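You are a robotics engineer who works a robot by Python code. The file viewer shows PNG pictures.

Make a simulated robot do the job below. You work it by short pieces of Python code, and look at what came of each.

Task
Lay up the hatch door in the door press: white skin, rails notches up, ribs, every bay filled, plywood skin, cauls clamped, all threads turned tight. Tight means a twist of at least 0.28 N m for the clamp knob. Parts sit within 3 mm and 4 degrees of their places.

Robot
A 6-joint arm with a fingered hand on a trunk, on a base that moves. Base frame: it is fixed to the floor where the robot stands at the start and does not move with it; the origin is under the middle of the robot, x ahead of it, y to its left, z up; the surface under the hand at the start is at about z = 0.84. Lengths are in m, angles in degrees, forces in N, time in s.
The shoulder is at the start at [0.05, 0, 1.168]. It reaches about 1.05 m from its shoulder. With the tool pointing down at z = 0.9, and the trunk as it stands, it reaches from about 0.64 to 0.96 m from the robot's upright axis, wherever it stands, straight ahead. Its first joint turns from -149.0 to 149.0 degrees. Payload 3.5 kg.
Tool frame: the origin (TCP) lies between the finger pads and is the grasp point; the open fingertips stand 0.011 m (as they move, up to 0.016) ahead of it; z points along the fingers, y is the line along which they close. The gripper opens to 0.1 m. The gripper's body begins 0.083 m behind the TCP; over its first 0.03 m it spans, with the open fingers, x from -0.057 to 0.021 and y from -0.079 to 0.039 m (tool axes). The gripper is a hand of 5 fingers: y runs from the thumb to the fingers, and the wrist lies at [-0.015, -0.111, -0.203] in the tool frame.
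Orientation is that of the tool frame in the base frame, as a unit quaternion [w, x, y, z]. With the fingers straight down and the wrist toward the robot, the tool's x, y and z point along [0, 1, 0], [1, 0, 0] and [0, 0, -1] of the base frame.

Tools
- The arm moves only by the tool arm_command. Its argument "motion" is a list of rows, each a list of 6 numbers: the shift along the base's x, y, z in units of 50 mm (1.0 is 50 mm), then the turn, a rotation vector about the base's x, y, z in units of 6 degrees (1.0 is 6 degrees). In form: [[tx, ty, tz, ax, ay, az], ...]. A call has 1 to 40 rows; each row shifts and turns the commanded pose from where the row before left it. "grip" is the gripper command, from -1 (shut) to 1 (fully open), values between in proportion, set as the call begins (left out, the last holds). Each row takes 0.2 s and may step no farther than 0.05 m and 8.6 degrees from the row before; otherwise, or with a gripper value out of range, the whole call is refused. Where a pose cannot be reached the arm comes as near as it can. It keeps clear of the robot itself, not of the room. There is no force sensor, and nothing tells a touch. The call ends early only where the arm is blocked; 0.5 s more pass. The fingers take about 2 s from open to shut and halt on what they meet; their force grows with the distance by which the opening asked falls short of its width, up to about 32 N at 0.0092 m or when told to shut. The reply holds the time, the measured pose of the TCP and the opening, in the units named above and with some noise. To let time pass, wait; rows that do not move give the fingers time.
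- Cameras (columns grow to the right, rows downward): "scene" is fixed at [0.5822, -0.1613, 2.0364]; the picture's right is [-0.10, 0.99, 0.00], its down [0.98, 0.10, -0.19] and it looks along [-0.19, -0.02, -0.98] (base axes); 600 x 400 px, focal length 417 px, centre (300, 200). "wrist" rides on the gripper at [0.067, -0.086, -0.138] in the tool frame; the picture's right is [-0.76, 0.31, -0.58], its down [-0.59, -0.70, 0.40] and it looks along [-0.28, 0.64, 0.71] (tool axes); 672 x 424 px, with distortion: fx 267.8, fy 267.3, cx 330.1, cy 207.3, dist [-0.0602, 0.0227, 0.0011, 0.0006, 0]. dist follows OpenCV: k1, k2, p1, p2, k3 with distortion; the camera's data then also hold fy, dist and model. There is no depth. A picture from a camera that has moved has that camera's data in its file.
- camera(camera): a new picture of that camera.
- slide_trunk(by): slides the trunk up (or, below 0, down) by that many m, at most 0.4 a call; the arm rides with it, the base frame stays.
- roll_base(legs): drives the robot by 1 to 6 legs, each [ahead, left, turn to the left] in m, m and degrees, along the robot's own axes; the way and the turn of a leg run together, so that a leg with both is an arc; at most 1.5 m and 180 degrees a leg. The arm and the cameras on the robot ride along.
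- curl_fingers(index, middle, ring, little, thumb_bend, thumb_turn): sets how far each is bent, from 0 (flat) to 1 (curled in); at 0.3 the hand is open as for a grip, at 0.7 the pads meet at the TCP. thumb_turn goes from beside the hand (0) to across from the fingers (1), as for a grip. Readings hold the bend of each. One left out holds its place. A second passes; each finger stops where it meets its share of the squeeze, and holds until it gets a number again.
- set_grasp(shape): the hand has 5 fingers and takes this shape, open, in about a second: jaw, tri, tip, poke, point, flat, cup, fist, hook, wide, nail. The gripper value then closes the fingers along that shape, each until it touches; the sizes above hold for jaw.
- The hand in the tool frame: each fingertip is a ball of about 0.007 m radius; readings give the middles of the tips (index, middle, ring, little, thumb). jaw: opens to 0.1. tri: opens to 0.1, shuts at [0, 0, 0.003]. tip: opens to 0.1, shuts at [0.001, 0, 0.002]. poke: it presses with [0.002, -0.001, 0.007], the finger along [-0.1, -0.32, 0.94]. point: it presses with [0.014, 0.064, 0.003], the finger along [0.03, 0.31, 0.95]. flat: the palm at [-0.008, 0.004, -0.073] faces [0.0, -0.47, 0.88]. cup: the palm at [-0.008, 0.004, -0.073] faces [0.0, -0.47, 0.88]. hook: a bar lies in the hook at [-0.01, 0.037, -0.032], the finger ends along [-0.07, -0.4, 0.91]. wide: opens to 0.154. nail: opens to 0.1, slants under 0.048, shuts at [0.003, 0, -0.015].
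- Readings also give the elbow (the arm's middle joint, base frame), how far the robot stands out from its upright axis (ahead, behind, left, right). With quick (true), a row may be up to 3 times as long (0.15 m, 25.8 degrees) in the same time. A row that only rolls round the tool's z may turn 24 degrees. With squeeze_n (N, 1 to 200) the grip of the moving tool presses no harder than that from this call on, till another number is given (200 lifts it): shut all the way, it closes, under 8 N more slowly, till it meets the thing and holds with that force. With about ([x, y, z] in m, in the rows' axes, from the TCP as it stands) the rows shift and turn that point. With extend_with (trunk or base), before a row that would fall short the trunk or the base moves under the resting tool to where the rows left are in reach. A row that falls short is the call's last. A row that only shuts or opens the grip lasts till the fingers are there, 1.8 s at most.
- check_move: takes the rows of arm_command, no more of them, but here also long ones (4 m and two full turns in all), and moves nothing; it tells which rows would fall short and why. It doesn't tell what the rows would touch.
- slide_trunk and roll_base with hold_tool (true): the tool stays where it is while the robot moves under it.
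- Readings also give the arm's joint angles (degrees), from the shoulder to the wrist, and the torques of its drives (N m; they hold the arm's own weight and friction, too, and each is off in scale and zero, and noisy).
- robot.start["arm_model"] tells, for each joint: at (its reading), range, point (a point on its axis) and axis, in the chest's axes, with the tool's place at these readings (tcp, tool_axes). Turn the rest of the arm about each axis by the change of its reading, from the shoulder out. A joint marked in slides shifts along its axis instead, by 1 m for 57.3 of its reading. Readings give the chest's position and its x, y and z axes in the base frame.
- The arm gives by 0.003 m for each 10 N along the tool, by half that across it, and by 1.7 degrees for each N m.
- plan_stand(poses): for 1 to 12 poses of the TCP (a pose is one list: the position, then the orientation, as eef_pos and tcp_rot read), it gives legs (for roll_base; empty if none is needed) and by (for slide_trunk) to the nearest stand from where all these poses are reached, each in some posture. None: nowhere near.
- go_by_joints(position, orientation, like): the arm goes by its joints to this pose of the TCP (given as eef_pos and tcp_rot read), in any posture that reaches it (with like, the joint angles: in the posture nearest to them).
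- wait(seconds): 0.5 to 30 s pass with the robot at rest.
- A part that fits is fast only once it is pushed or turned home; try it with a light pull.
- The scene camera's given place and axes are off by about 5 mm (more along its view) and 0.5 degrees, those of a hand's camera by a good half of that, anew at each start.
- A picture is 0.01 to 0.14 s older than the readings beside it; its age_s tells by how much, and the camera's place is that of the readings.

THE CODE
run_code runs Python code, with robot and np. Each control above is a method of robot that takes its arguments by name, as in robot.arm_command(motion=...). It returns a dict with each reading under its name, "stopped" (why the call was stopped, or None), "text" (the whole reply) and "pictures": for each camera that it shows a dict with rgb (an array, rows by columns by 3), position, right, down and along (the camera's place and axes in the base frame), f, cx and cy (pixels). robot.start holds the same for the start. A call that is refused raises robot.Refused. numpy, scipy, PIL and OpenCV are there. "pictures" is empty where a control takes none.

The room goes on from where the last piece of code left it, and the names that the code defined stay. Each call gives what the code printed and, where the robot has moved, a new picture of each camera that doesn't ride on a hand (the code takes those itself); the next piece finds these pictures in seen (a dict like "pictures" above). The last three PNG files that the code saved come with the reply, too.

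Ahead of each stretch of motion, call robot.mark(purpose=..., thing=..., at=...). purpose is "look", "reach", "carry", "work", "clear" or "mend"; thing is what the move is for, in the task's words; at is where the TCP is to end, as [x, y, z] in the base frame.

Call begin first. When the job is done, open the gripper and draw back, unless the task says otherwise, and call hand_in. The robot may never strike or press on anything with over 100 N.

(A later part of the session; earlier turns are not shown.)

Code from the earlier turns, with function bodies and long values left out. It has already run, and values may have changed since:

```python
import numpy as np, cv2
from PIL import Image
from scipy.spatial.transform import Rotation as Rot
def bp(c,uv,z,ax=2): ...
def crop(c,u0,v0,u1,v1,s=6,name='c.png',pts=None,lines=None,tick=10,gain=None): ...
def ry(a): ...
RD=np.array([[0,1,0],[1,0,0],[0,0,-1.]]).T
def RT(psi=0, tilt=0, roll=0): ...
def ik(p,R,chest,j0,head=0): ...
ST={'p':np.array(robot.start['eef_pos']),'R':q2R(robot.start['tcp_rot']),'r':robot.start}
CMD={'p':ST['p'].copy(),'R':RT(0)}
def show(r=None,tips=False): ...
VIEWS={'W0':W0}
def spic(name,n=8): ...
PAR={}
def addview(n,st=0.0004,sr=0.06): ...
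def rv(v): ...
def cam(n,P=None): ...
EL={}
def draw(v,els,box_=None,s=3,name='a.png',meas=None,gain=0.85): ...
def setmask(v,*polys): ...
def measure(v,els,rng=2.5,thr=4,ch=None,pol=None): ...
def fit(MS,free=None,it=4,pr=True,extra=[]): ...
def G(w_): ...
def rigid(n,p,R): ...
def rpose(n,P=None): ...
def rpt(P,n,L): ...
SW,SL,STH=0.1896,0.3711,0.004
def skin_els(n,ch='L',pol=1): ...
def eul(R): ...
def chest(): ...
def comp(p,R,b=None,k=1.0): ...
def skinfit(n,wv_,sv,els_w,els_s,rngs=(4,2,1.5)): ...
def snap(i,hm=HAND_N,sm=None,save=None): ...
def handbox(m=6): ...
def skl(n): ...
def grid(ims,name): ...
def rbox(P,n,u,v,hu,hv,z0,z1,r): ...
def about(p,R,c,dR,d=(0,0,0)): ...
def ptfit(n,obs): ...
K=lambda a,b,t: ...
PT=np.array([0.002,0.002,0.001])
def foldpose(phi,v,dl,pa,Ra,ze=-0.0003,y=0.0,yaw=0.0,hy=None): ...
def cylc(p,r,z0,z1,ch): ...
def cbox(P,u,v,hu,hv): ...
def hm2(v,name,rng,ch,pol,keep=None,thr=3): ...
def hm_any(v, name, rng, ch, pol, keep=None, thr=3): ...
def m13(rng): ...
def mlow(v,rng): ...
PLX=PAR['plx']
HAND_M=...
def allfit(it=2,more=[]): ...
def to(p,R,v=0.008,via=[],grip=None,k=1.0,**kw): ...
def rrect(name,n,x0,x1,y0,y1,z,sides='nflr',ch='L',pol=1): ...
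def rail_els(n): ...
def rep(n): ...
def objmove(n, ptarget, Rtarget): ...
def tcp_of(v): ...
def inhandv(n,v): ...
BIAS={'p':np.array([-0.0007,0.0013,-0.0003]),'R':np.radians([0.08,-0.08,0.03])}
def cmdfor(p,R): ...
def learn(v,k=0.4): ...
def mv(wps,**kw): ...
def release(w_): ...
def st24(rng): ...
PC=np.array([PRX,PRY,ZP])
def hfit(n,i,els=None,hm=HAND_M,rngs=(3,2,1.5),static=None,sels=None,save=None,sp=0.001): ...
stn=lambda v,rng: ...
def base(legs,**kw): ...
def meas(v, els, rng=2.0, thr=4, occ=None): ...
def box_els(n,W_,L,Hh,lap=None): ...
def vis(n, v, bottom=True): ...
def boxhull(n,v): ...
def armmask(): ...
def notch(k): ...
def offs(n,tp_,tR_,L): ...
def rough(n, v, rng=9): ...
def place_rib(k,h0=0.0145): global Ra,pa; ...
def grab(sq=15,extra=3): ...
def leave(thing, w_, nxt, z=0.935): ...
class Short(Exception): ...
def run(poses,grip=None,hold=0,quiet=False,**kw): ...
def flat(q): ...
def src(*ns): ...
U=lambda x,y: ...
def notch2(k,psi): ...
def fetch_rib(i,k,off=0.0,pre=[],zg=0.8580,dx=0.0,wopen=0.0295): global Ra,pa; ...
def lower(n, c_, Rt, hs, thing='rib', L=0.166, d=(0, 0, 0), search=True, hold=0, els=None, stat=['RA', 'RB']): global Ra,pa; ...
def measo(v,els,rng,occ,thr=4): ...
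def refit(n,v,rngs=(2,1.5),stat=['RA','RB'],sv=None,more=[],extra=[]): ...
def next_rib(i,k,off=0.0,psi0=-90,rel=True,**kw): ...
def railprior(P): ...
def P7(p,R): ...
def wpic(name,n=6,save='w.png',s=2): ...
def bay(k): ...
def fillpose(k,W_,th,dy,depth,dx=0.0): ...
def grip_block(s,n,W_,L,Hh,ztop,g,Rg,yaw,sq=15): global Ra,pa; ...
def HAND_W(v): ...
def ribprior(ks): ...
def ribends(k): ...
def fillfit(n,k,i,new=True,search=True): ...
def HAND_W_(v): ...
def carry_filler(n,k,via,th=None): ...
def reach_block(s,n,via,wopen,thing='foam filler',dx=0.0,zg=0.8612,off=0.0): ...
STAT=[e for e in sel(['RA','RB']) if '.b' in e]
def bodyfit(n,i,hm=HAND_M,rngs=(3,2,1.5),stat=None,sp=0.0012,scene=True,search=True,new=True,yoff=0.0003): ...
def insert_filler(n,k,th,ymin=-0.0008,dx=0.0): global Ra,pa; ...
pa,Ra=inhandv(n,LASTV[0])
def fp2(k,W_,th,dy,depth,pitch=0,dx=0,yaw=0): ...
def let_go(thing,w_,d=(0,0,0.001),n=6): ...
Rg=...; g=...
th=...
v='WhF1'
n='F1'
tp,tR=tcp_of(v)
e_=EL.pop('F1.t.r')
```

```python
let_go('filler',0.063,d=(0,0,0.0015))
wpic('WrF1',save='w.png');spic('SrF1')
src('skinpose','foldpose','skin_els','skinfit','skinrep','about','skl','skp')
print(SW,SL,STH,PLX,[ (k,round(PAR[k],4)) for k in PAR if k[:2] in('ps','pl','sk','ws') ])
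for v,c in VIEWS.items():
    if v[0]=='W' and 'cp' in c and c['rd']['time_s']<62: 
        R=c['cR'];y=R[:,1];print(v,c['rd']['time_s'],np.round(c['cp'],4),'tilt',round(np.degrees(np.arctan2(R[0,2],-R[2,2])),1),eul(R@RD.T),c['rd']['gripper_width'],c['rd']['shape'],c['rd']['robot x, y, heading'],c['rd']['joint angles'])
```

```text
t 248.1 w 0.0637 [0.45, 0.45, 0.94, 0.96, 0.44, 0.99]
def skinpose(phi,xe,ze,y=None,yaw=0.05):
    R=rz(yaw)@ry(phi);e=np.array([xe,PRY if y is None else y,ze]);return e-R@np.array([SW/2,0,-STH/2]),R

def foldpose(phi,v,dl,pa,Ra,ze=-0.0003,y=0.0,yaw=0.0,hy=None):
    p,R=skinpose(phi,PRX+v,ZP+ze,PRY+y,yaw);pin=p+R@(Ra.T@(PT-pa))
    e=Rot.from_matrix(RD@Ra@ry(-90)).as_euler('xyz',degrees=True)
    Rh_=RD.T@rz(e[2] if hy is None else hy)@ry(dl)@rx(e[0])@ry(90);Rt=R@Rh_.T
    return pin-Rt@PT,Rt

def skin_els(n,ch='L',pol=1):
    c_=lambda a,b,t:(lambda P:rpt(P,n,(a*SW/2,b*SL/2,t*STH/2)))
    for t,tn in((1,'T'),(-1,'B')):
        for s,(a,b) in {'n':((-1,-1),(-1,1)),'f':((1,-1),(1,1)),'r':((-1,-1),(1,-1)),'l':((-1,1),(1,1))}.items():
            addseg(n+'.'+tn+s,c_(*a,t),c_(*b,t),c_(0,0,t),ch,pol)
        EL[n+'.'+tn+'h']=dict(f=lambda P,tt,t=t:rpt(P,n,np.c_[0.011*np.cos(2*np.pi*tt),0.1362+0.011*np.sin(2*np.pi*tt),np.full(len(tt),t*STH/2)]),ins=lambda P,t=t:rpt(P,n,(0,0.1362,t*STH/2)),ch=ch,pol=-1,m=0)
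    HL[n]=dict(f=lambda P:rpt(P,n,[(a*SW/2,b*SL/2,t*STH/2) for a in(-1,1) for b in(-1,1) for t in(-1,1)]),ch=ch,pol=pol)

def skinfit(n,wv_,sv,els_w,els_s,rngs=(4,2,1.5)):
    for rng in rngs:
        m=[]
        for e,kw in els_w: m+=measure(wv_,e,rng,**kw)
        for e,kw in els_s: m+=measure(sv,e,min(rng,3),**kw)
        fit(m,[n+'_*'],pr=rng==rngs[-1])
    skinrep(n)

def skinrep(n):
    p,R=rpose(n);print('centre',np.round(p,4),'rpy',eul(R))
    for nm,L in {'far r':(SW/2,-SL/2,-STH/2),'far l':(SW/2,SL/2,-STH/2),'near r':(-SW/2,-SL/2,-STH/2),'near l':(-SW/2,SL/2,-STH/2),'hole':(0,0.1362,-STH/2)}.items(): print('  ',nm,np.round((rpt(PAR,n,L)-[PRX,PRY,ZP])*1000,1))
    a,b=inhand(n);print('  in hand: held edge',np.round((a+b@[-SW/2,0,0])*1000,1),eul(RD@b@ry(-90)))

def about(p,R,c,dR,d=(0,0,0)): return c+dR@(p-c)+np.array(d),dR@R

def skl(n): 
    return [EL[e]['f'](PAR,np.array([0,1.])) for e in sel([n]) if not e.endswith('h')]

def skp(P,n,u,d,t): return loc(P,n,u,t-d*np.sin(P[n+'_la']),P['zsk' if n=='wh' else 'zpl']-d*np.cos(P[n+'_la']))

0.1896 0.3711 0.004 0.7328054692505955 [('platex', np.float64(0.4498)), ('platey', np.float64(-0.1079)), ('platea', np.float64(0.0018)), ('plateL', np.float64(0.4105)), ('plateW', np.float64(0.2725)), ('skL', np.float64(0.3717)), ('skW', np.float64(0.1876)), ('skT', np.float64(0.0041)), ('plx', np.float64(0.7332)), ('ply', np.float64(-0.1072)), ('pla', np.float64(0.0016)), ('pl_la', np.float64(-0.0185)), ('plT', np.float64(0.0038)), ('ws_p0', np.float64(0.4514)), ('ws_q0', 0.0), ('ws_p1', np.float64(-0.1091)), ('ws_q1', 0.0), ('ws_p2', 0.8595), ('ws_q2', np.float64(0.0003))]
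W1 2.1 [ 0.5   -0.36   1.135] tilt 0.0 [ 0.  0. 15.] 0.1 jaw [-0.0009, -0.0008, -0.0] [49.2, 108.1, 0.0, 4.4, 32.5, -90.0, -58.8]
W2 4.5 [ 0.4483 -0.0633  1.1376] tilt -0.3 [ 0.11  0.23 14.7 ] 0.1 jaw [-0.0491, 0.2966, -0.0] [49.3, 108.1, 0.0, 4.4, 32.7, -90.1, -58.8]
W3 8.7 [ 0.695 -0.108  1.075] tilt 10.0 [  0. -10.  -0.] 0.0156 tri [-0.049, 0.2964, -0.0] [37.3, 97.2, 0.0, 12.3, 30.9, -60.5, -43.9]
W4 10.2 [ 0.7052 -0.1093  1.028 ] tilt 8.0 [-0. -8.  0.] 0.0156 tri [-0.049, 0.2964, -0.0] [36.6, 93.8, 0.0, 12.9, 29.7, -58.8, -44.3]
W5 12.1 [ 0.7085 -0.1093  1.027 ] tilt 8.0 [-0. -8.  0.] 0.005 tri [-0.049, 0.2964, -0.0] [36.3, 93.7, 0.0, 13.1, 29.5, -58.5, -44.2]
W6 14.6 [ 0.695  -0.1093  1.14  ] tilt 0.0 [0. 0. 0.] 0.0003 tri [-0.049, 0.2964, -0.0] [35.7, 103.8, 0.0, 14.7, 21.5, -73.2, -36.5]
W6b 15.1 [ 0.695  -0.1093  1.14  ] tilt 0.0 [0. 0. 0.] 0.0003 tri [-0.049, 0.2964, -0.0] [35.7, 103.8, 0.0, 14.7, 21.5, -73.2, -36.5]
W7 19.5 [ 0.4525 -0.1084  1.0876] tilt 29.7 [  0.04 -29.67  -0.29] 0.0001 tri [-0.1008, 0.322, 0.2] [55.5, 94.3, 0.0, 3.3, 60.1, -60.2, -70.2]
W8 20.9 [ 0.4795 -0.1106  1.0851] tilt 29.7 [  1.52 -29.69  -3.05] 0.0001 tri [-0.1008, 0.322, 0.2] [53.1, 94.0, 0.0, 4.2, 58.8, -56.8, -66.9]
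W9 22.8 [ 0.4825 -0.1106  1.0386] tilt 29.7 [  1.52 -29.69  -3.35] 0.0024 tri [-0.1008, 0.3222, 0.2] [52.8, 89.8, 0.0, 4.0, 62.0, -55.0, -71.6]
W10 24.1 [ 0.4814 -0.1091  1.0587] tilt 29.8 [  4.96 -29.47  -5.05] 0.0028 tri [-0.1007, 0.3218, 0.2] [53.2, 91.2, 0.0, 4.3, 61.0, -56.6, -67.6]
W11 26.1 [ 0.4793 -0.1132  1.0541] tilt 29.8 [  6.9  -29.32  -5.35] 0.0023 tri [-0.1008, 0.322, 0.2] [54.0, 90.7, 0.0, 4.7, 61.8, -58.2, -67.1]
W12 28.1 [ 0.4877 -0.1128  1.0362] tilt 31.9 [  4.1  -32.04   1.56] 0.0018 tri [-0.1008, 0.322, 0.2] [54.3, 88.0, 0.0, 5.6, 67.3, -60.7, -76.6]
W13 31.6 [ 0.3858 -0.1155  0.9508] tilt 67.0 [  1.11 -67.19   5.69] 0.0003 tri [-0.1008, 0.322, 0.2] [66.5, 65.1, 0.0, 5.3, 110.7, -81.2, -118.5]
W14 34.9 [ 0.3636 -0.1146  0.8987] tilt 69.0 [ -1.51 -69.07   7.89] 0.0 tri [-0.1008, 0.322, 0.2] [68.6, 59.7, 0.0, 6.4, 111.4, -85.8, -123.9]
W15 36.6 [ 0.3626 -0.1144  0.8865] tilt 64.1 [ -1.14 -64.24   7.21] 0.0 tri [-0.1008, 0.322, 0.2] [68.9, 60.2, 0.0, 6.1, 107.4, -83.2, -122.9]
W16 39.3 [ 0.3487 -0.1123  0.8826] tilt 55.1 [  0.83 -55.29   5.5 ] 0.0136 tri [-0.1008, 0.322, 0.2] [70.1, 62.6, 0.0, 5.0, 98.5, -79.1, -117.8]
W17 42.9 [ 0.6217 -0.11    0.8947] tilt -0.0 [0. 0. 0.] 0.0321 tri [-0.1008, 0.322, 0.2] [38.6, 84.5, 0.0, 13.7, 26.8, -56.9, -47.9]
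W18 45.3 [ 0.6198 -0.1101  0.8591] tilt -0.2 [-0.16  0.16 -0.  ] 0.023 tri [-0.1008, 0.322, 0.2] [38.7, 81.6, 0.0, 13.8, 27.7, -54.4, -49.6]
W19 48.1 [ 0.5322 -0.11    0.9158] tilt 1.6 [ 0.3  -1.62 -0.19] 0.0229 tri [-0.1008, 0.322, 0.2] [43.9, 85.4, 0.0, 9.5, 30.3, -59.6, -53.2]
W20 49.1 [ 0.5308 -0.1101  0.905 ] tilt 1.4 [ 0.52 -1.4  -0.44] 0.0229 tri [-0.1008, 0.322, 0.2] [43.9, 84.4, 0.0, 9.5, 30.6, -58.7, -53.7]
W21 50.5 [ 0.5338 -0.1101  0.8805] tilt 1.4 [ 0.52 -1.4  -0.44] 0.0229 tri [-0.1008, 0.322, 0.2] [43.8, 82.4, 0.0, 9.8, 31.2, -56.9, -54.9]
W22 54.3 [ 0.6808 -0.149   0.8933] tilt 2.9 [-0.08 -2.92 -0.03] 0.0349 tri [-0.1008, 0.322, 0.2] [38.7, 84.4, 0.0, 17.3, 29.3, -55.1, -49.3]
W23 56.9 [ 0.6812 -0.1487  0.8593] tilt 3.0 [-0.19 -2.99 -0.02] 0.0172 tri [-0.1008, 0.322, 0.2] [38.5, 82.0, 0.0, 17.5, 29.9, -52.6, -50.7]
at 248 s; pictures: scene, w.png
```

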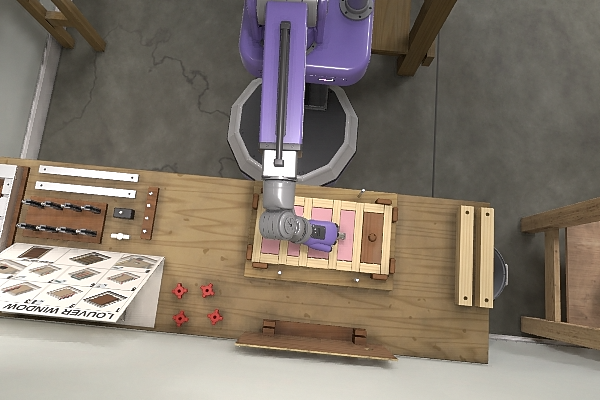

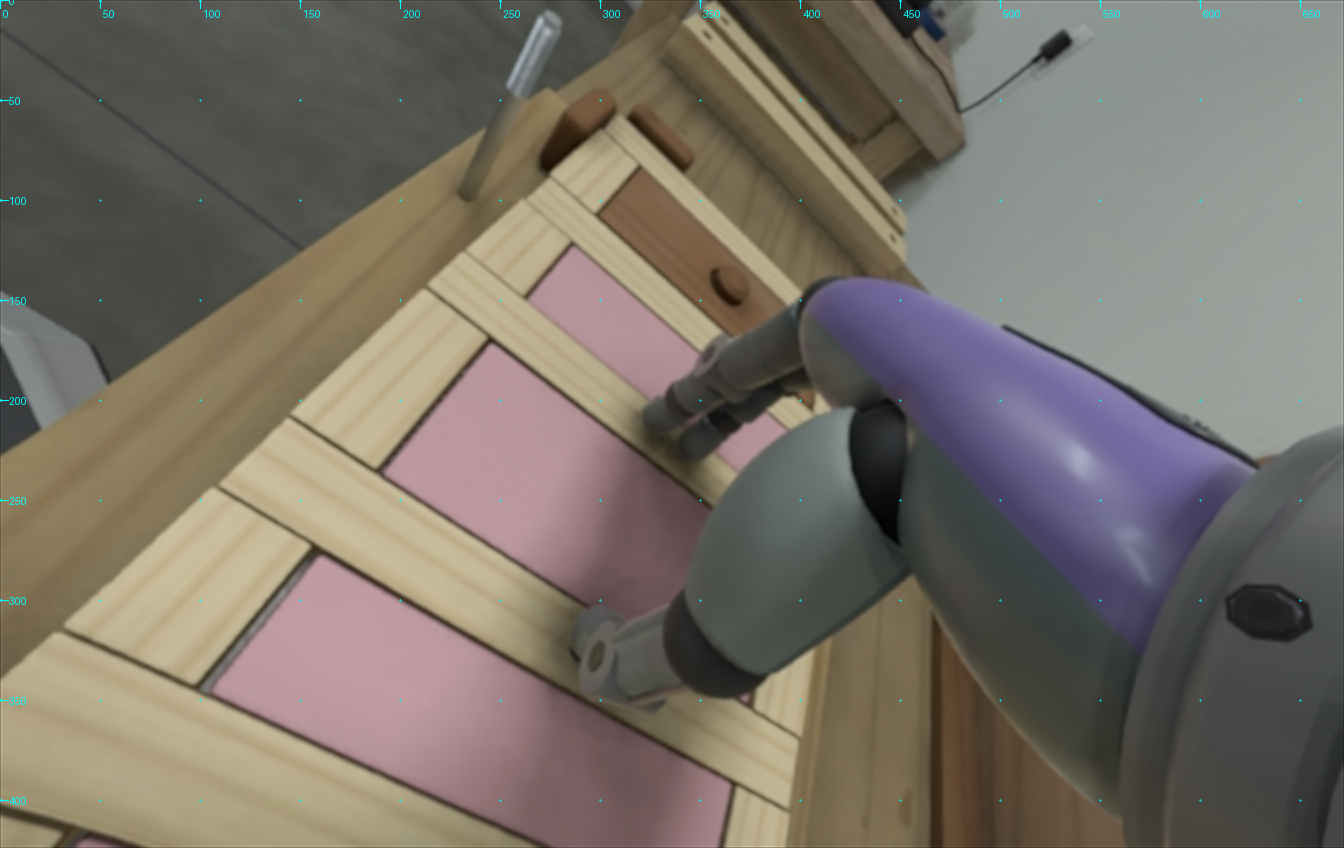

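```python
grid([[crop(VIEWS[v],0,0,672,424,s=1,name=None,tick=0,gain=0.85) for v in r] for r in (('W3','W5'),('W7','W12'),('W13','W14'),('W15','W16'))],'a.png')
for v in('W3','W4','W5','W6','W7','W12','W13','W14','W15','W16'): print(v,[VIEWS[v]['rd']['fingertips'][i] for i in(0,1,4)],VIEWS[v]['rd']['bend'])
print(PT,PAR['zpl'],PAR['zsk'],[k for k in EL if k.startswith('pl')])
crop(VIEWS['SrF1'],220,290,420,390,s=6,name='s.png')
```

```text
W3 [[0.0079, 0.0148, 0.0038], [-0.0079, 0.0152, 0.0037], [0.0004, -0.0155, 0.0032]] [0.64, 0.64, 0.94, 0.96, 0.64, 1.0]
W4 [[0.0079, 0.0148, 0.0038], [-0.0079, 0.0152, 0.0037], [0.0004, -0.0155, 0.0032]] [0.64, 0.64, 0.94, 0.96, 0.64, 1.0]
W5 [[0.0083, 0.0105, 0.0027], [-0.0082, 0.0079, 0.0034], [0.0001, -0.0103, 0.0031]] [0.67, 0.69, 0.94, 0.96, 0.68, 1.0]
W6 [[0.0093, 0.0067, 0.0017], [-0.0094, 0.0065, 0.0038], [0.0003, -0.0071, 0.0022]] [0.71, 0.71, 1.0, 1.0, 0.69, 1.0]
W7 [[0.0076, 0.0054, 0.0013], [-0.0075, 0.0056, 0.0024], [-0.001, -0.0077, 0.002]] [0.71, 0.71, 1.0, 1.0, 0.69, 1.0]
W12 [[0.0078, 0.0092, 0.0023], [-0.008, 0.0074, 0.0034], [0.0041, -0.0038, -0.0004]] [0.69, 0.7, 1.0, 1.0, 0.69, 1.0]
W13 [[0.0092, 0.0078, 0.0024], [-0.0074, 0.007, 0.0039], [0.0039, -0.0043, 0.0]] [0.69, 0.7, 1.0, 1.0, 0.69, 1.0]
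W14 [[0.0089, 0.0068, 0.002], [-0.0102, 0.0071, 0.0033], [0.0031, -0.0055, 0.0008]] [0.7, 0.7, 1.0, 1.0, 0.69, 1.0]
W15 [[0.0085, 0.0071, 0.0023], [-0.0095, 0.0072, 0.0041], [0.0031, -0.0055, 0.0008]] [0.7, 0.7, 1.0, 1.0, 0.69, 1.0]
W16 [[0.009, 0.0141, 0.0037], [-0.0082, 0.0137, 0.0044], [-0.0007, -0.0142, 0.0028]] [0.64, 0.65, 0.93, 0.96, 0.64, 1.0]
[0.002 0.002 0.001] 1.0364464541673228 1.0366849812910133 ['plate.n', 'plate.f', 'plate.l', 'plate.r', 'pl.tb', 'pl.r', 'pl.l', 'pl.bot', 'pl.tf']
at 248 s; pictures: a.png, s.png
```

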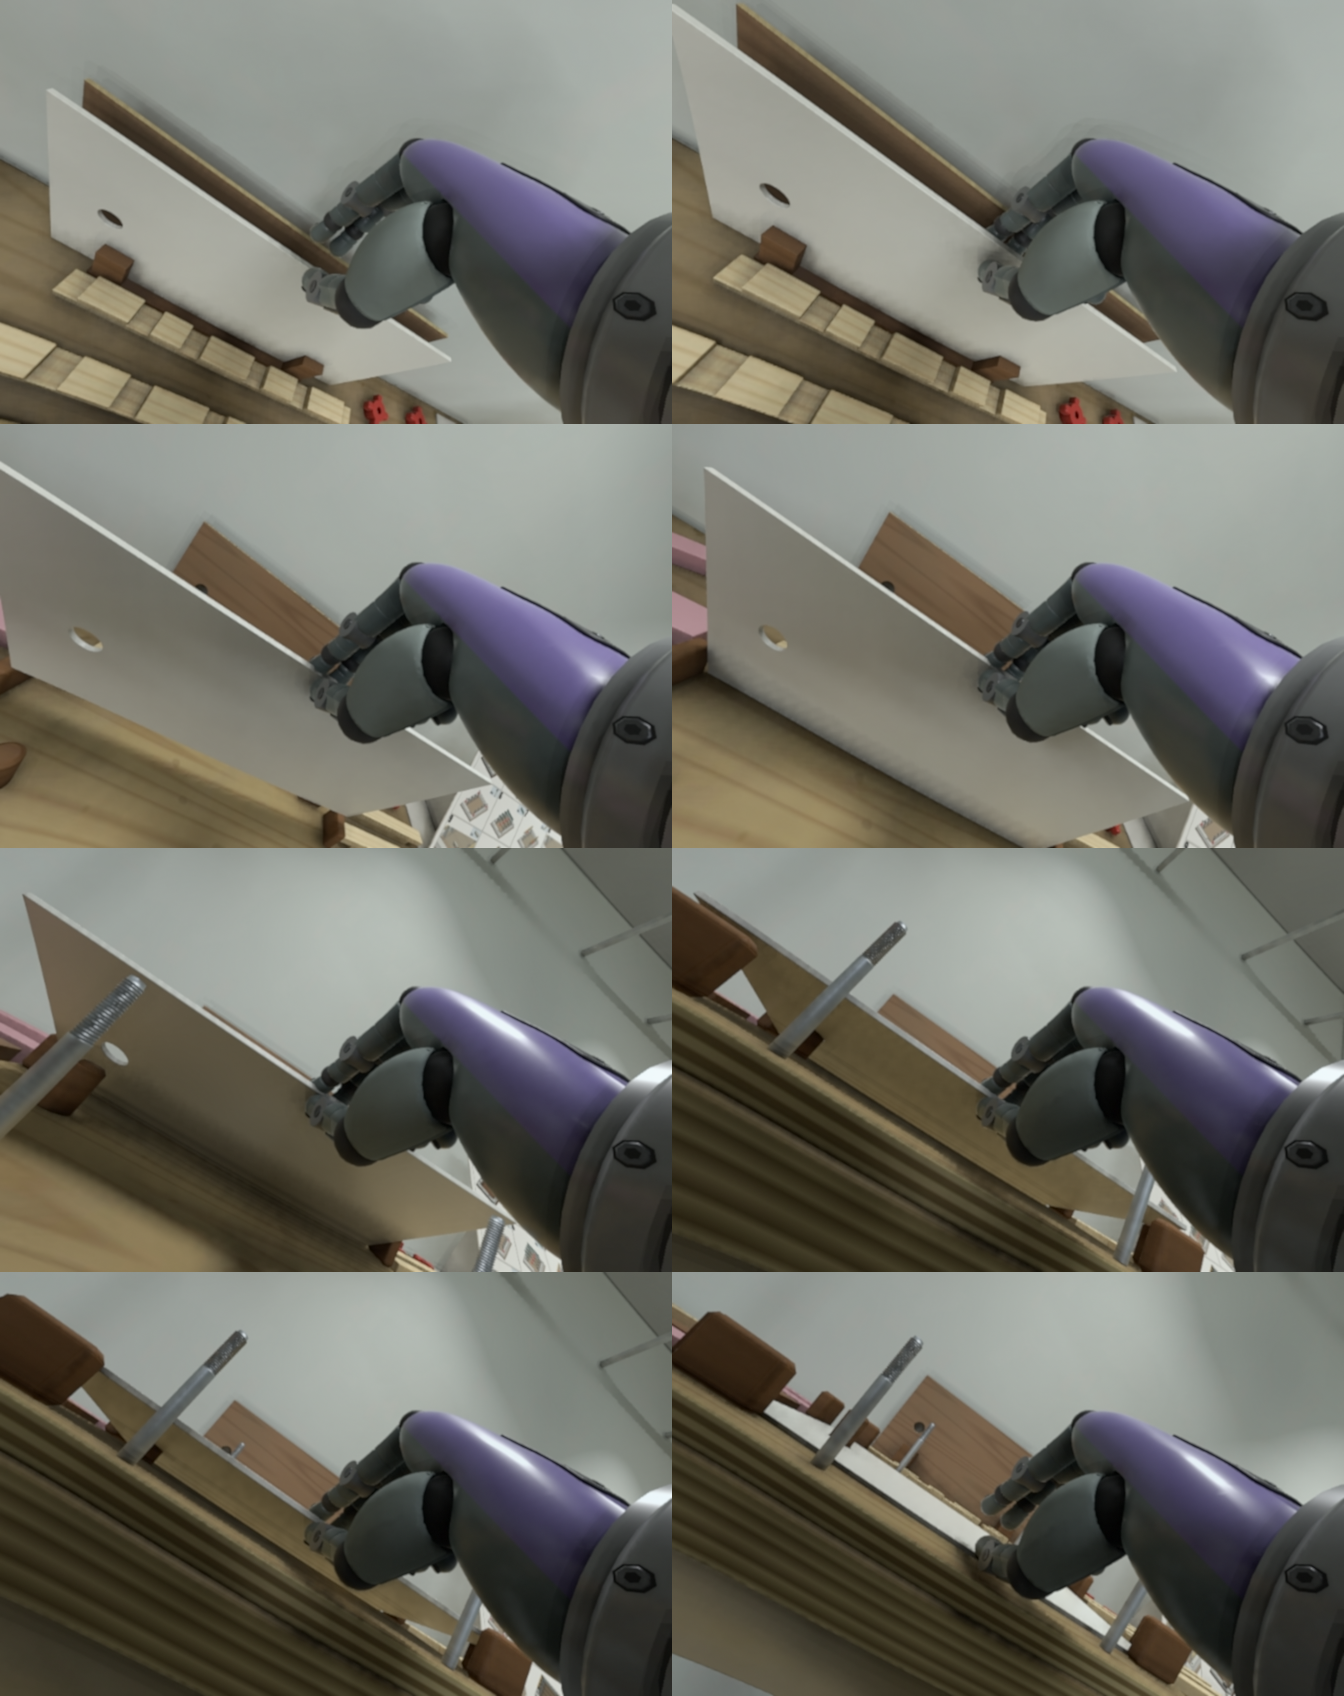

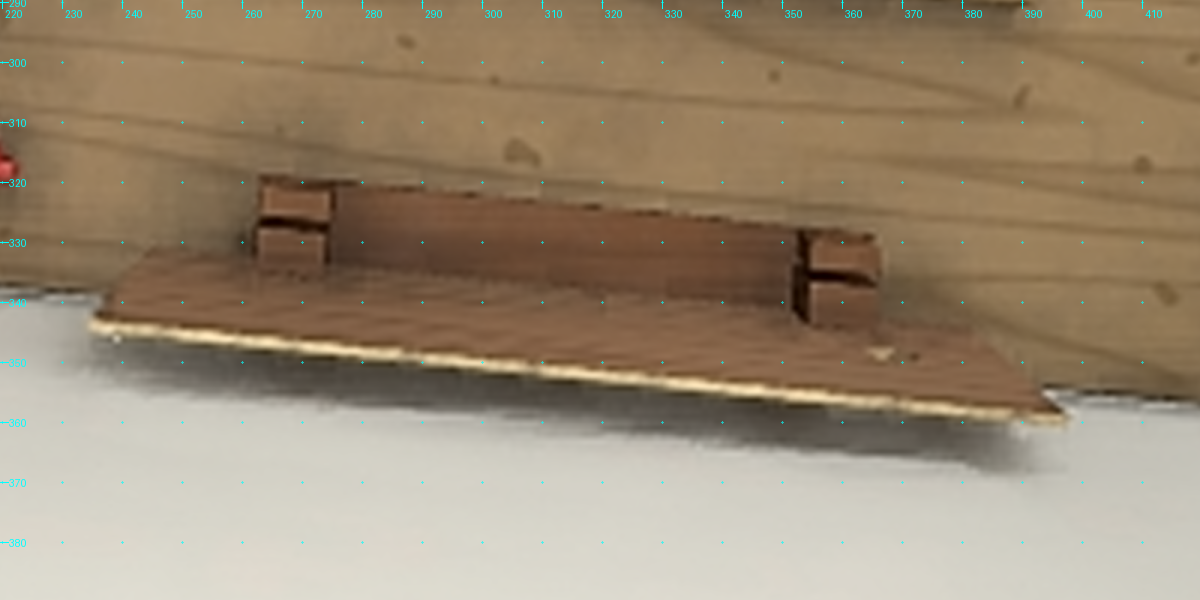

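```python
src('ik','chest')
crop(VIEWS['W22'],60,20,330,260,s=5,name='a.png',gain=0.75)
def tst(ch_,poses):
    j=np.array(ST['r']['joint angles'])
    for p,R in poses:
        o=ik(np.array(p),R,ch_,j);print(np.round(p,3),[np.round(x,3) if np.ndim(x)==0 else np.round(x,1) for x in o] if isinstance(o,tuple) else o)
        j=o[0] if isinstance(o,tuple) else j
for yb in(-0.57,-0.585):
    print(yb);tst(np.array([-0.0985,yb,1.167]),[((0.70,-0.107,1.08),RT(0,28)),((0.7335,-0.107,1.027),RT(0,28)),((0.711,-0.107,1.085),RT(0,8)),((0.66,-0.107,1.14),RT(0,8)),((0.49,-0.107,1.14),RT(0,22)),((0.485,-0.107,1.06),RT(0,25)),((0.43,-0.107,1.02),RT(0,48)),((0.39,-0.107,0.975),RT(0,62)),((0.364,-0.107,0.92),RT(0,64)),((0.345,-0.107,0.90),RT(0,50))])
```

```text
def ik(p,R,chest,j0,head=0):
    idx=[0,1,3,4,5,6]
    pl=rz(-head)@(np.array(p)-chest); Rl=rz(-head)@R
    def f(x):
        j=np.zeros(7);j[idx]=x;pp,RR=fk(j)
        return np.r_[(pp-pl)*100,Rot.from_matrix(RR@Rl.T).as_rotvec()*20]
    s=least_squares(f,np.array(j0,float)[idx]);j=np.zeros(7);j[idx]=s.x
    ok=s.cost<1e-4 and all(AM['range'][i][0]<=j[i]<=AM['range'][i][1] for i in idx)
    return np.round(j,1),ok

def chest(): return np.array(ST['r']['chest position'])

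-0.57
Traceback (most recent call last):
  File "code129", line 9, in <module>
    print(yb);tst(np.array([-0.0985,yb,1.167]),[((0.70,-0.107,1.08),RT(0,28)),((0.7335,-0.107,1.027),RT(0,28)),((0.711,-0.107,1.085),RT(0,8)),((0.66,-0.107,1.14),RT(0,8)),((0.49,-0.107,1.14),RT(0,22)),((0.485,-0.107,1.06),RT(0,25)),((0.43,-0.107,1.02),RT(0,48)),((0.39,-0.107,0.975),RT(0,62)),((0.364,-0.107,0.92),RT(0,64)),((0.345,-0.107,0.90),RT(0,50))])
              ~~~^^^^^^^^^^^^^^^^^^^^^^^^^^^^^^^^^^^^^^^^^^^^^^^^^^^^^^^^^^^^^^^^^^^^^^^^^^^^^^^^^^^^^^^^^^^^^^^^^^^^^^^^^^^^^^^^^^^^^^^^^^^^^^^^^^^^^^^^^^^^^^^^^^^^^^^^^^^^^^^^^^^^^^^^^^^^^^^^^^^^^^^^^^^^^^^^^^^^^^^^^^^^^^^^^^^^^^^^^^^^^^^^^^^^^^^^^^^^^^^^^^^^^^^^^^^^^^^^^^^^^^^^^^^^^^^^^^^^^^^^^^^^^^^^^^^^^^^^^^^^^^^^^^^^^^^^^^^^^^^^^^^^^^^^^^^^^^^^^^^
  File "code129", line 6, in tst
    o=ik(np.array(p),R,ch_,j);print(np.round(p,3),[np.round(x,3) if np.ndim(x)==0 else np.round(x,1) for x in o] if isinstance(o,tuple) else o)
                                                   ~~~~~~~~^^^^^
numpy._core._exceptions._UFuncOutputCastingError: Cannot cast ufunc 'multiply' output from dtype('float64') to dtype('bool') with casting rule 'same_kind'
at 248 s; pictures: a.png
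```

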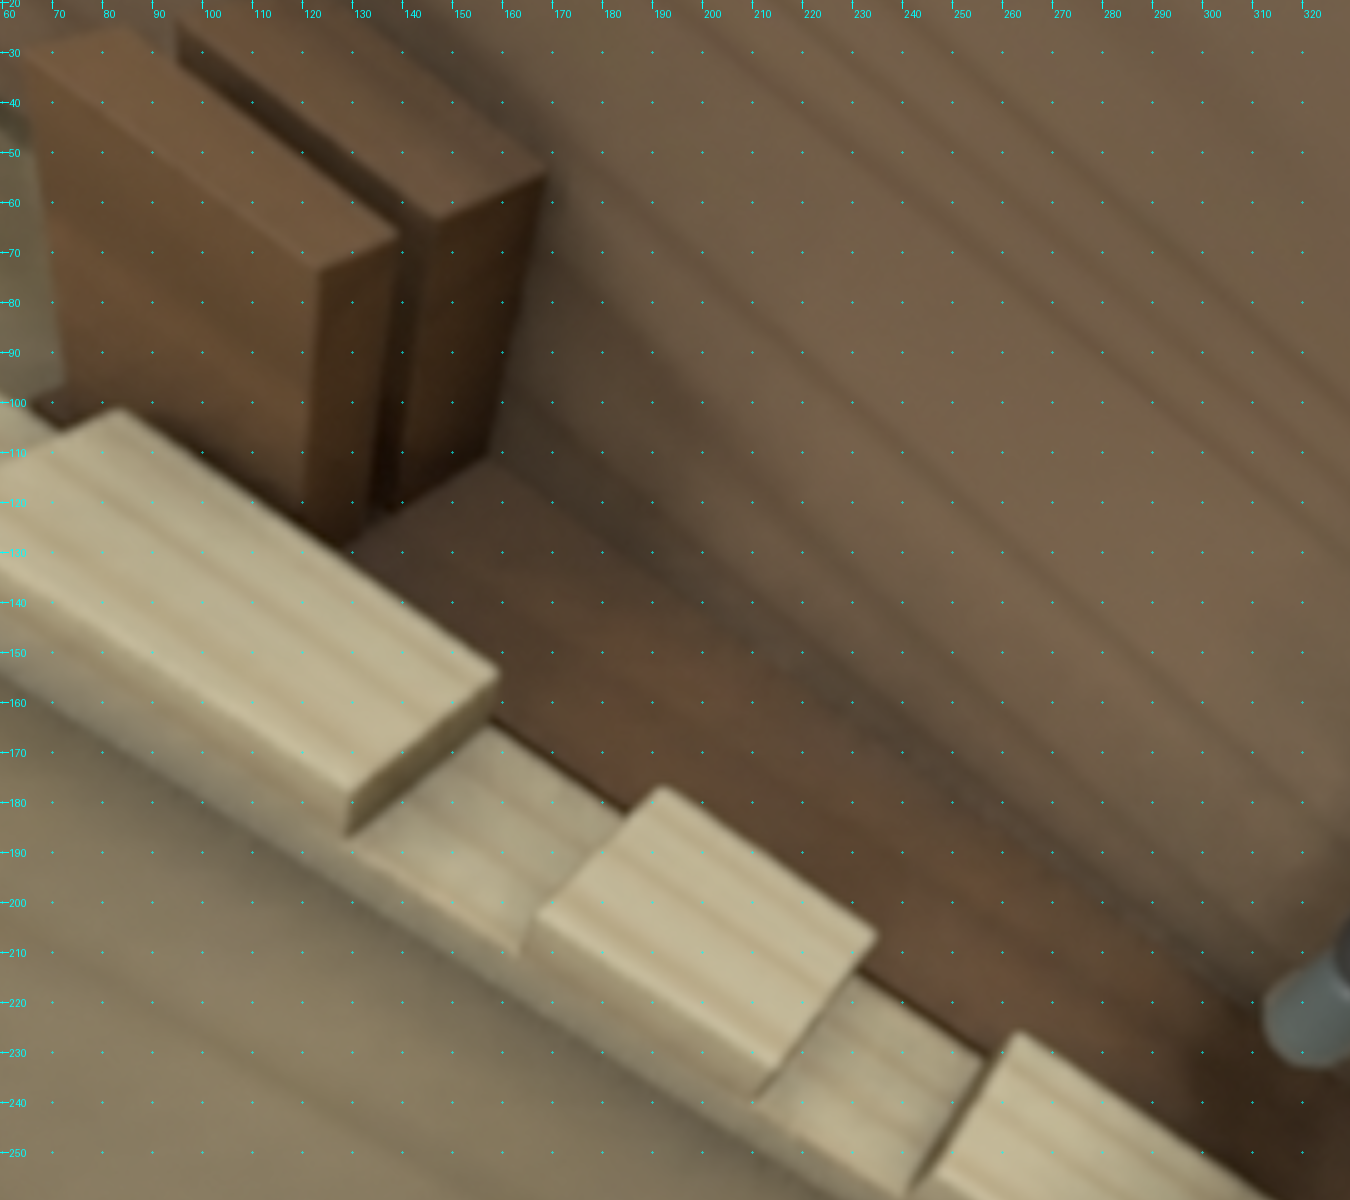

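```python
def tst(ch_,poses,j=None):
    j=np.array(ST['r']['joint angles']) if j is None else j
    for p,R in poses:
        j,ok=ik(np.array(p),R,ch_,j);print(np.round(p,3),j,ok)
for yb in(-0.57,-0.59):
    print(yb);tst(np.array([-0.0985,yb,1.167]),[((0.70,-0.107,1.08),RT(0,28)),((0.7335,-0.107,1.027),RT(0,28)),((0.711,-0.107,1.085),RT(0,8)),((0.66,-0.107,1.14),RT(0,8)),((0.49,-0.107,1.14),RT(0,22)),((0.485,-0.107,1.06),RT(0,25)),((0.43,-0.107,1.02),RT(0,48)),((0.39,-0.107,0.975),RT(0,62)),((0.364,-0.107,0.92),RT(0,64)),((0.345,-0.107,0.90),RT(0,50))],np.array([-40,90,0,10,-40,-50,50.]))
c=cam('W22')
from scipy.optimize import brentq
pts=[(123,73.5),(139.5,66),(147,63.5),(169,54.5)]
for z in(0.895,0.90,0.905): print(z,np.round(bp(c,pts,z)*1e3,1).tolist())
print(np.round(bp(c,[(133,124),(138,122),(157,110.5)],0.847)*1e3,1))
```

```text
-0.57
[ 0.7   -0.107  1.08 ] [-38.8  93.2   0.   13.4 -50.9 -47.1  58.8] True
[ 0.734 -0.107  1.027] [-37.2  89.    0.   14.8 -53.2 -43.2  62.1] True
[ 0.711 -0.107  1.085] [-35.7  97.7   0.   16.7 -27.9 -61.7  41.1] True
[ 0.66  -0.107  1.14 ] [-38.1 102.3   0.   15.  -28.3 -66.9  40.9] True
[ 0.49  -0.107  1.14 ] [-51.2 101.8   0.    6.1 -47.4 -65.1  57.3] True
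[ 0.485 -0.107  1.06 ] [-52.2  93.    0.    5.  -54.5 -58.9  67.1] True
[ 0.43  -0.107  1.02 ] [-60.5  79.7   0.    2.4 -90.2 -60.1  99.1] True
[ 0.39  -0.107  0.975] [ -65.1   68.4    0.     2.9 -108.4  -70.8  116.7] True
[ 0.364 -0.107  0.92 ] [ -67.9   61.9    0.     3.8 -110.6  -76.4  122.8] True
[ 0.345 -0.107  0.9  ] [-69.6  65.1   0.    2.6 -96.1 -70.2 115.5] True
-0.59
[ 0.7   -0.107  1.08 ] [-40.1  93.2   0.   14.1 -51.7 -48.   59.9] True
[ 0.734 -0.107  1.027] [-38.4  89.    0.   15.5 -53.9 -44.2  63.1] True
[ 0.711 -0.107  1.085] [-36.9  97.6   0.   17.4 -28.7 -62.1  42.4] True
[ 0.66  -0.107  1.14 ] [-39.3 102.1   0.   15.7 -29.  -67.3  42.2] True
[ 0.49  -0.107  1.14 ] [-52.4 101.5   0.    6.9 -48.1 -65.8  58.4] True
[ 0.485 -0.107  1.06 ] [-53.4  93.    0.    5.9 -55.  -59.9  68. ] True
[ 0.43  -0.107  1.02 ] [-61.5  80.    0.    3.4 -89.8 -61.1  98.7] True
[ 0.39  -0.107  0.975] [ -66.1   69.1    0.     3.8 -107.7  -71.4  115.7] True
[ 0.364 -0.107  0.92 ] [ -68.8   62.8    0.     4.8 -110.   -76.8  121.7] True
[ 0.345 -0.107  0.9  ] [-70.4  65.9   0.    3.6 -95.4 -70.9 114.5] True
0.895 [[699.8, 0.4, 895.0], [711.6, 0.6, 895.0], [716.9, 0.2, 895.0], [735.0, -0.0, 895.0]]
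0.9 [[695.5, -3.0, 900.0], [706.8, -2.8, 900.0], [711.8, -3.2, 900.0], [729.3, -3.4, 900.0]]
0.905 [[691.1, -6.4, 905.0], [702.0, -6.2, 905.0], [706.8, -6.5, 905.0], [723.5, -6.8, 905.0]]
[[ 7.103e+02 -7.000e-01  8.470e+02]
 [ 7.141e+02 -1.400e+00  8.470e+02]
 [ 7.324e+02 -1.600e+00  8.470e+02]]
at 248 s; pictures: none, as the robot has not moved
```

```python
p,R=CMD['p']+BIAS['p'],rv(BIAS['R'])@CMD['R']
pre=np.array([0.718,-0.1078,1.075])
robot.mark(purpose='reach',thing='plywood skin',at=[0.7335,-0.1078,1.028])
w=[(p+[0,0,0.022],R,0.02),(np.array([0.50,-0.11,0.985]),RT(72,3),0.045),(np.array([0.64,-0.108,1.07]),RT(18,20),0.045),(pre,RT(0,28),0.03)]
mv(w[:1],quiet=True) if False else None
tst(chest(),[(x[0],x[1]) for x in w])
mv(w,wv=8.3,grip=G(0.013));show(tips=True)
base([[0.0,-0.325,0.0]],hold_tool=True)
spic('SP0');setmask('SP0',*armmask());wpic('WP0',save='w.png');addview('WP0',0.001,0.1)
```

```text
[ 0.451 -0.111  0.921] [ -2.8  85.3   0.    2.2  36.6 -84.7 -91.2] True
[ 0.5   -0.11   0.985] [ -1.6  91.6   0.    2.7  38.2 -78.8 -73.7] True
[ 0.64  -0.108  1.07 ] [ -7.4  95.9   0.    3.2  13.8 -40.2 -16.4] True
[ 0.718 -0.108  1.075] [-12.   93.4   0.    6.2 -21.7 -30.7  24. ] True
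t 251.2 p [0.7197, -0.106, 1.0736] err mm [-0.1  2.  -0.9] deg [ 0.2  -0.03 -0.15] w 0.0119 stop None
  j [-12.5, 93.2, 0.0, 6.3, -22.6, -30.4, 25.1] tq [2.16, 18.95, 0.01, 1.09, -0.07, 1.18, -0.09] base [-0.0984, -0.2508, 0.1] chest z 1.1671
t 251.2 p [0.7197, -0.106, 1.0736] err mm [-0.1  2.  -0.9] deg [ 0.2  -0.03 -0.15] w 0.0119 stop None
  j [-12.5, 93.2, 0.0, 6.3, -22.6, -30.4, 25.1] tq [2.16, 18.95, 0.01, 1.09, -0.07, 1.18, -0.09] base [-0.0984, -0.2508, 0.1] chest z 1.1671
  tips [[0.0089, 0.0142, 0.0043], [-0.0089, 0.0135, 0.0038], [-0.0236, -0.0172, -0.0414], [-0.0331, -0.0163, -0.0486], [0.0, -0.0138, 0.0028]] bend [0.64, 0.65, 0.93, 0.96, 0.66, 1.0]
t 258.4 p [0.7202, -0.1072, 1.0722] err mm [ 0.4  0.8 -2.3] deg [-0.27 -0.11  0.07] w 0.0119 stop None
  j [-38.2, 92.5, 0.0, 14.5, -51.3, -45.9, 58.9] tq [2.29, 23.59, 0.02, 0.6, -0.8, 0.73, -0.01] base [-0.0988, -0.5771, 0.2] chest z 1.1674
[-0.0997, -0.574, 1.1674] [1.0, 0.0004, -0.0009]
at 258 s; pictures: scene, w.png
```

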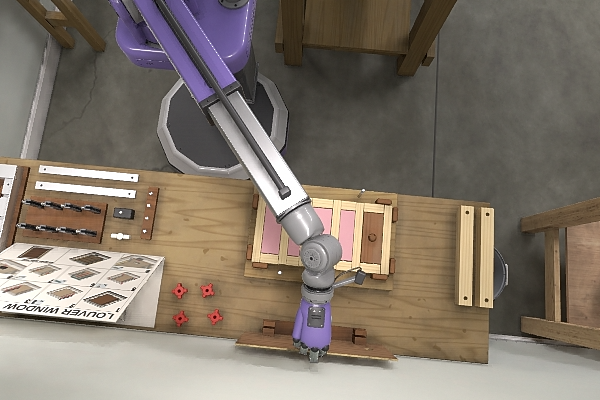

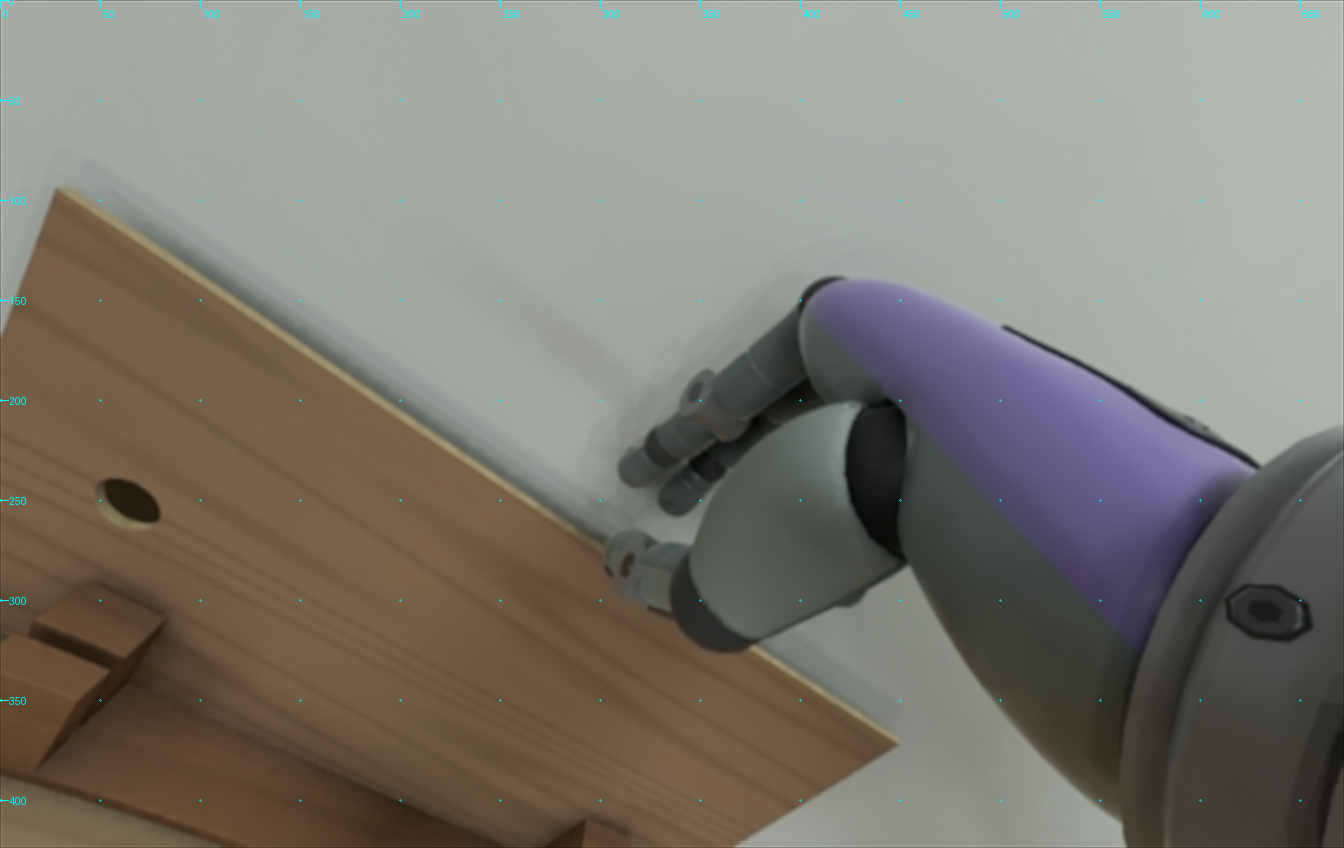

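```python
FB={'F2':0,'F4':1,'F1':2,'F3':3,'LK':4}
for n,k in FB.items(): c_,Rt=bay(k);rigid(n,c_,Rt)
for v,ns in(('WrF2',['F2','F4']),('WrF1',['F4','F1','F3']),('WrLK',['F3','LK'])):
    addview(v,0.0015,0.1);setmask(v,HAND_W(v))
    for rng in(4,2.5,1.5): m=measo(v,STAT,rng,[]);fit(m,[v+'_*'],pr=False)
    for n in ns:
        rigid(n,*bay(FB[n]))
        for rng in(4,2.5,1.5):
            mm=measure(v,[n+'.t.'+e for e in 'nflr'],rng,**(dict(ch='R') if False else {}));fit(mm,[n+'_p0',n+'_p1',n+'_q2'],pr=False)
        print(v,n,np.round((rpose(n)[0]-bay(FB[n])[0])*1e3,1),round(eul(rpose(n)[1])[2]-90,2),[(x['e'][-1],len(x['r']),round(float(np.median(x['r'])),1)) for x in mm])
print([np.round((bay(k)[0]-PC)*1e3,1) for k in range(5)])
skin_els('ps');rigid('ps',np.array([0.7348,-0.1075,1.0365-SW/2]),ry(90))
v='WP0';setmask(v,HAND_M)
for rng in(6,3,1.5):
    m=meas(v,['ps.Bn','ps.Tn','ps.Bl','ps.Br','ps.Bh'] if rng<5 else ['ps.Bl','ps.Br','ps.Bh'],min(rng,3) if rng<5 else rng)+meas('SP0',['ps.Bn','ps.Tn'],1.0)
    fit(m,['ps_p0','ps_p1','ps_q1','ps_q2',v+'_*'])
print(rpose('ps')[0],eul(rpose('ps')[1]@ry(-90)),'top mid',rpt(PAR,'ps',(-SW/2,0,0)),'view',np.round([PAR[v+'_t%d'%k]*1e3 for k in range(3)],1),np.round((tcp_of(v)[0]-CMD['p'])*1e3,1))
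draw(v,['ps'],(0,60,480,424),3,'w.png',meas=m)
```

```text
WrF2 F2 [0.1 0.2 0. ] -0.08 [('n', 22, 0.2), ('f', 27, 0.6), ('l', 40, 0.0)]
WrF2 F4 [0.1 0.9 0. ] 0.38 [('n', 17, 0.2), ('f', 19, 1.5), ('l', 17, -0.0)]
WrF1 F4 [-1.3 -0.4  0. ] -0.07 [('n', 40, 0.2), ('f', 40, 0.2), ('l', 33, -0.4), ('r', 16, -0.7)]
WrF1 F1 [-0.5 -0.2  0. ] -0.06 [('n', 22, 0.2), ('f', 26, 0.6), ('l', 40, -0.0)]
WrF1 F3 [-0.7 -1.1  0. ] -0.13 [('f', 19, -0.0), ('l', 21, -0.0)]
WrLK F3 [-0.8 -0.4  0. ] -0.18 [('n', 40, 0.1), ('f', 40, 0.2), ('l', 40, 0.2), ('r', 20, 1.2)]
WrLK LK [-0.8  0.8  0. ] -0.19 [('n', 23, 0.2), ('f', 22, 0.5), ('l', 40, -0.0)]
[array([   0.2, -138.8,   28. ]), array([  0.2, -74.8,  28. ]), array([ 0.2, -6.8, 28. ]), array([ 0.1, 65.1, 28. ]), array([1.00e-01, 1.36e+02, 2.80e+01])]
n 206 med|r| 0.125 out 0.053
n 336 med|r| 0.150 out 0.015
n 334 med|r| 0.157 out 0.003
[ 0.73305805 -0.10824583  0.9417    ] [0.   1.11 0.04] top mid [ 0.73489095 -0.10824518  1.03648228] view [-2.6 -0.  -0.2] [-3.6  0.4 -3.2]
at 258 s; pictures: w.png
```

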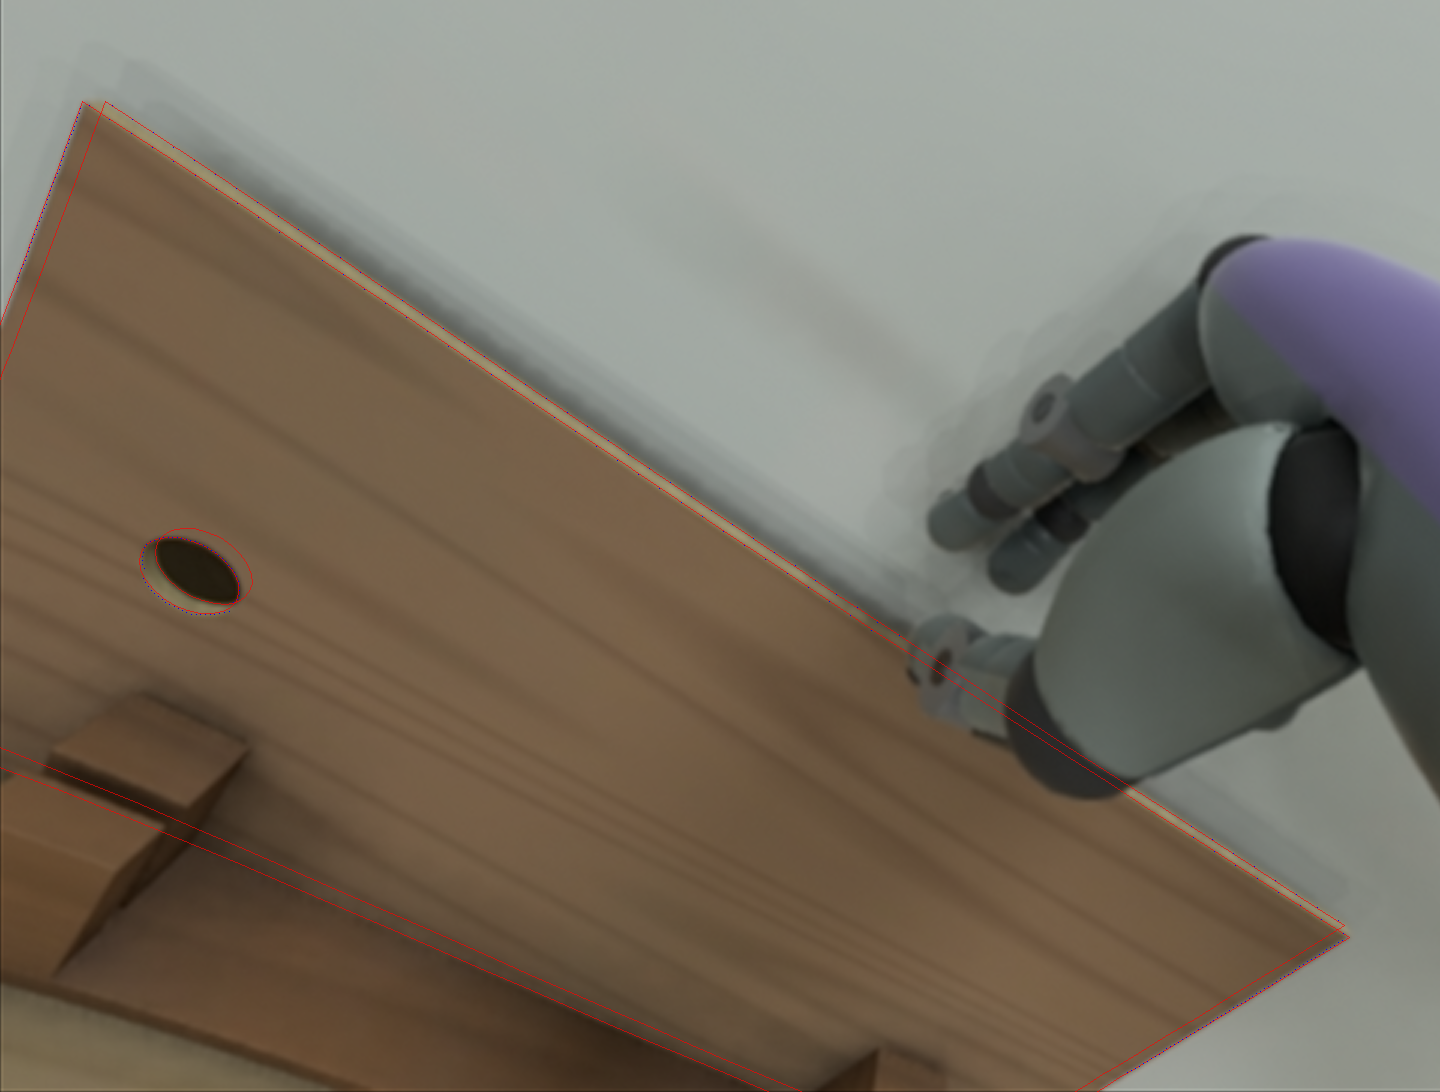

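```python
t0,R0=tcp_of('WP0');Rg=RT(0.04,28);mid_=np.array([0.7349-0.0007,-0.1089,1.0365-0.0125]);tg=mid_-Rg@[0,0.0001,0.0035]
BIAS['p']=t0-CMD['p'];BIAS['R']=Rot.from_matrix(R0@CMD['R'].T).as_rotvec();print(tg,BIAS)
robot.mark(purpose='reach',thing='plywood skin',at=[float(x) for x in tg])
mv([(tg+[0,0,0.028],Rg,0.012),(tg+[0,0,0.014],Rg,0.008)],hold=1)
v='WP1';wpic(v,save=None);addview(v,0.002,0.1);setmask(v,HAND_M)
def psview(v,rngs=(6,3,1.5),free=[]):
    for rng in rngs:
        m=meas(v,['ps.Bn','ps.Tn','ps.Bl','ps.Br','ps.Bh'] if rng<5 else ['ps.Bl','ps.Br','ps.Bh'],rng)
        fit(m,[v+'_*']+free,pr=rng==rngs[-1])
    t,R=tcp_of(v);T=t+np.array(VIEWS[v]['rd']['fingertips'])[[0,1,4]]@R.T
    print('tcp-cmd',np.round((t-CMD['p'])*1e3,1),'tips rel top mid',np.round((T-rpt(PAR,'ps',(-SW/2,0,0)))*1e3,1).tolist());return m
m=psview(v);draw(v,['ps'],(0,30,500,424),3,'w.png',meas=m)
```

```text
[ 0.73246856 -0.10890121  1.02704337] {'p': array([-0.00362506,  0.00037439, -0.00318385]), 'R': array([-0.00369974, -0.00085241,  0.0009278 ])}
t 259.6 p [0.7319, -0.1087, 1.0442] err mm [-4.2  0.6 -0. ] deg [-0.15 -0.61  0.11] w 0.0116 stop None
  j [-37.4, 90.2, 0.0, 15.0, -53.0, -43.7, 61.4] tq [5.39, 22.11, -0.09, 3.36, -0.88, 0.46, -0.06] base [-0.0988, -0.5769, 0.2] chest z 1.1667
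n 215 med|r| 0.170 out 0.005
tcp-cmd [-6.2  0.3 -0.9] tips rel top mid [[9.5, 8.2, 9.8], [7.3, -9.7, 9.8], [-15.8, -0.7, -2.3]]
at 260 s; pictures: scene, w.png
```

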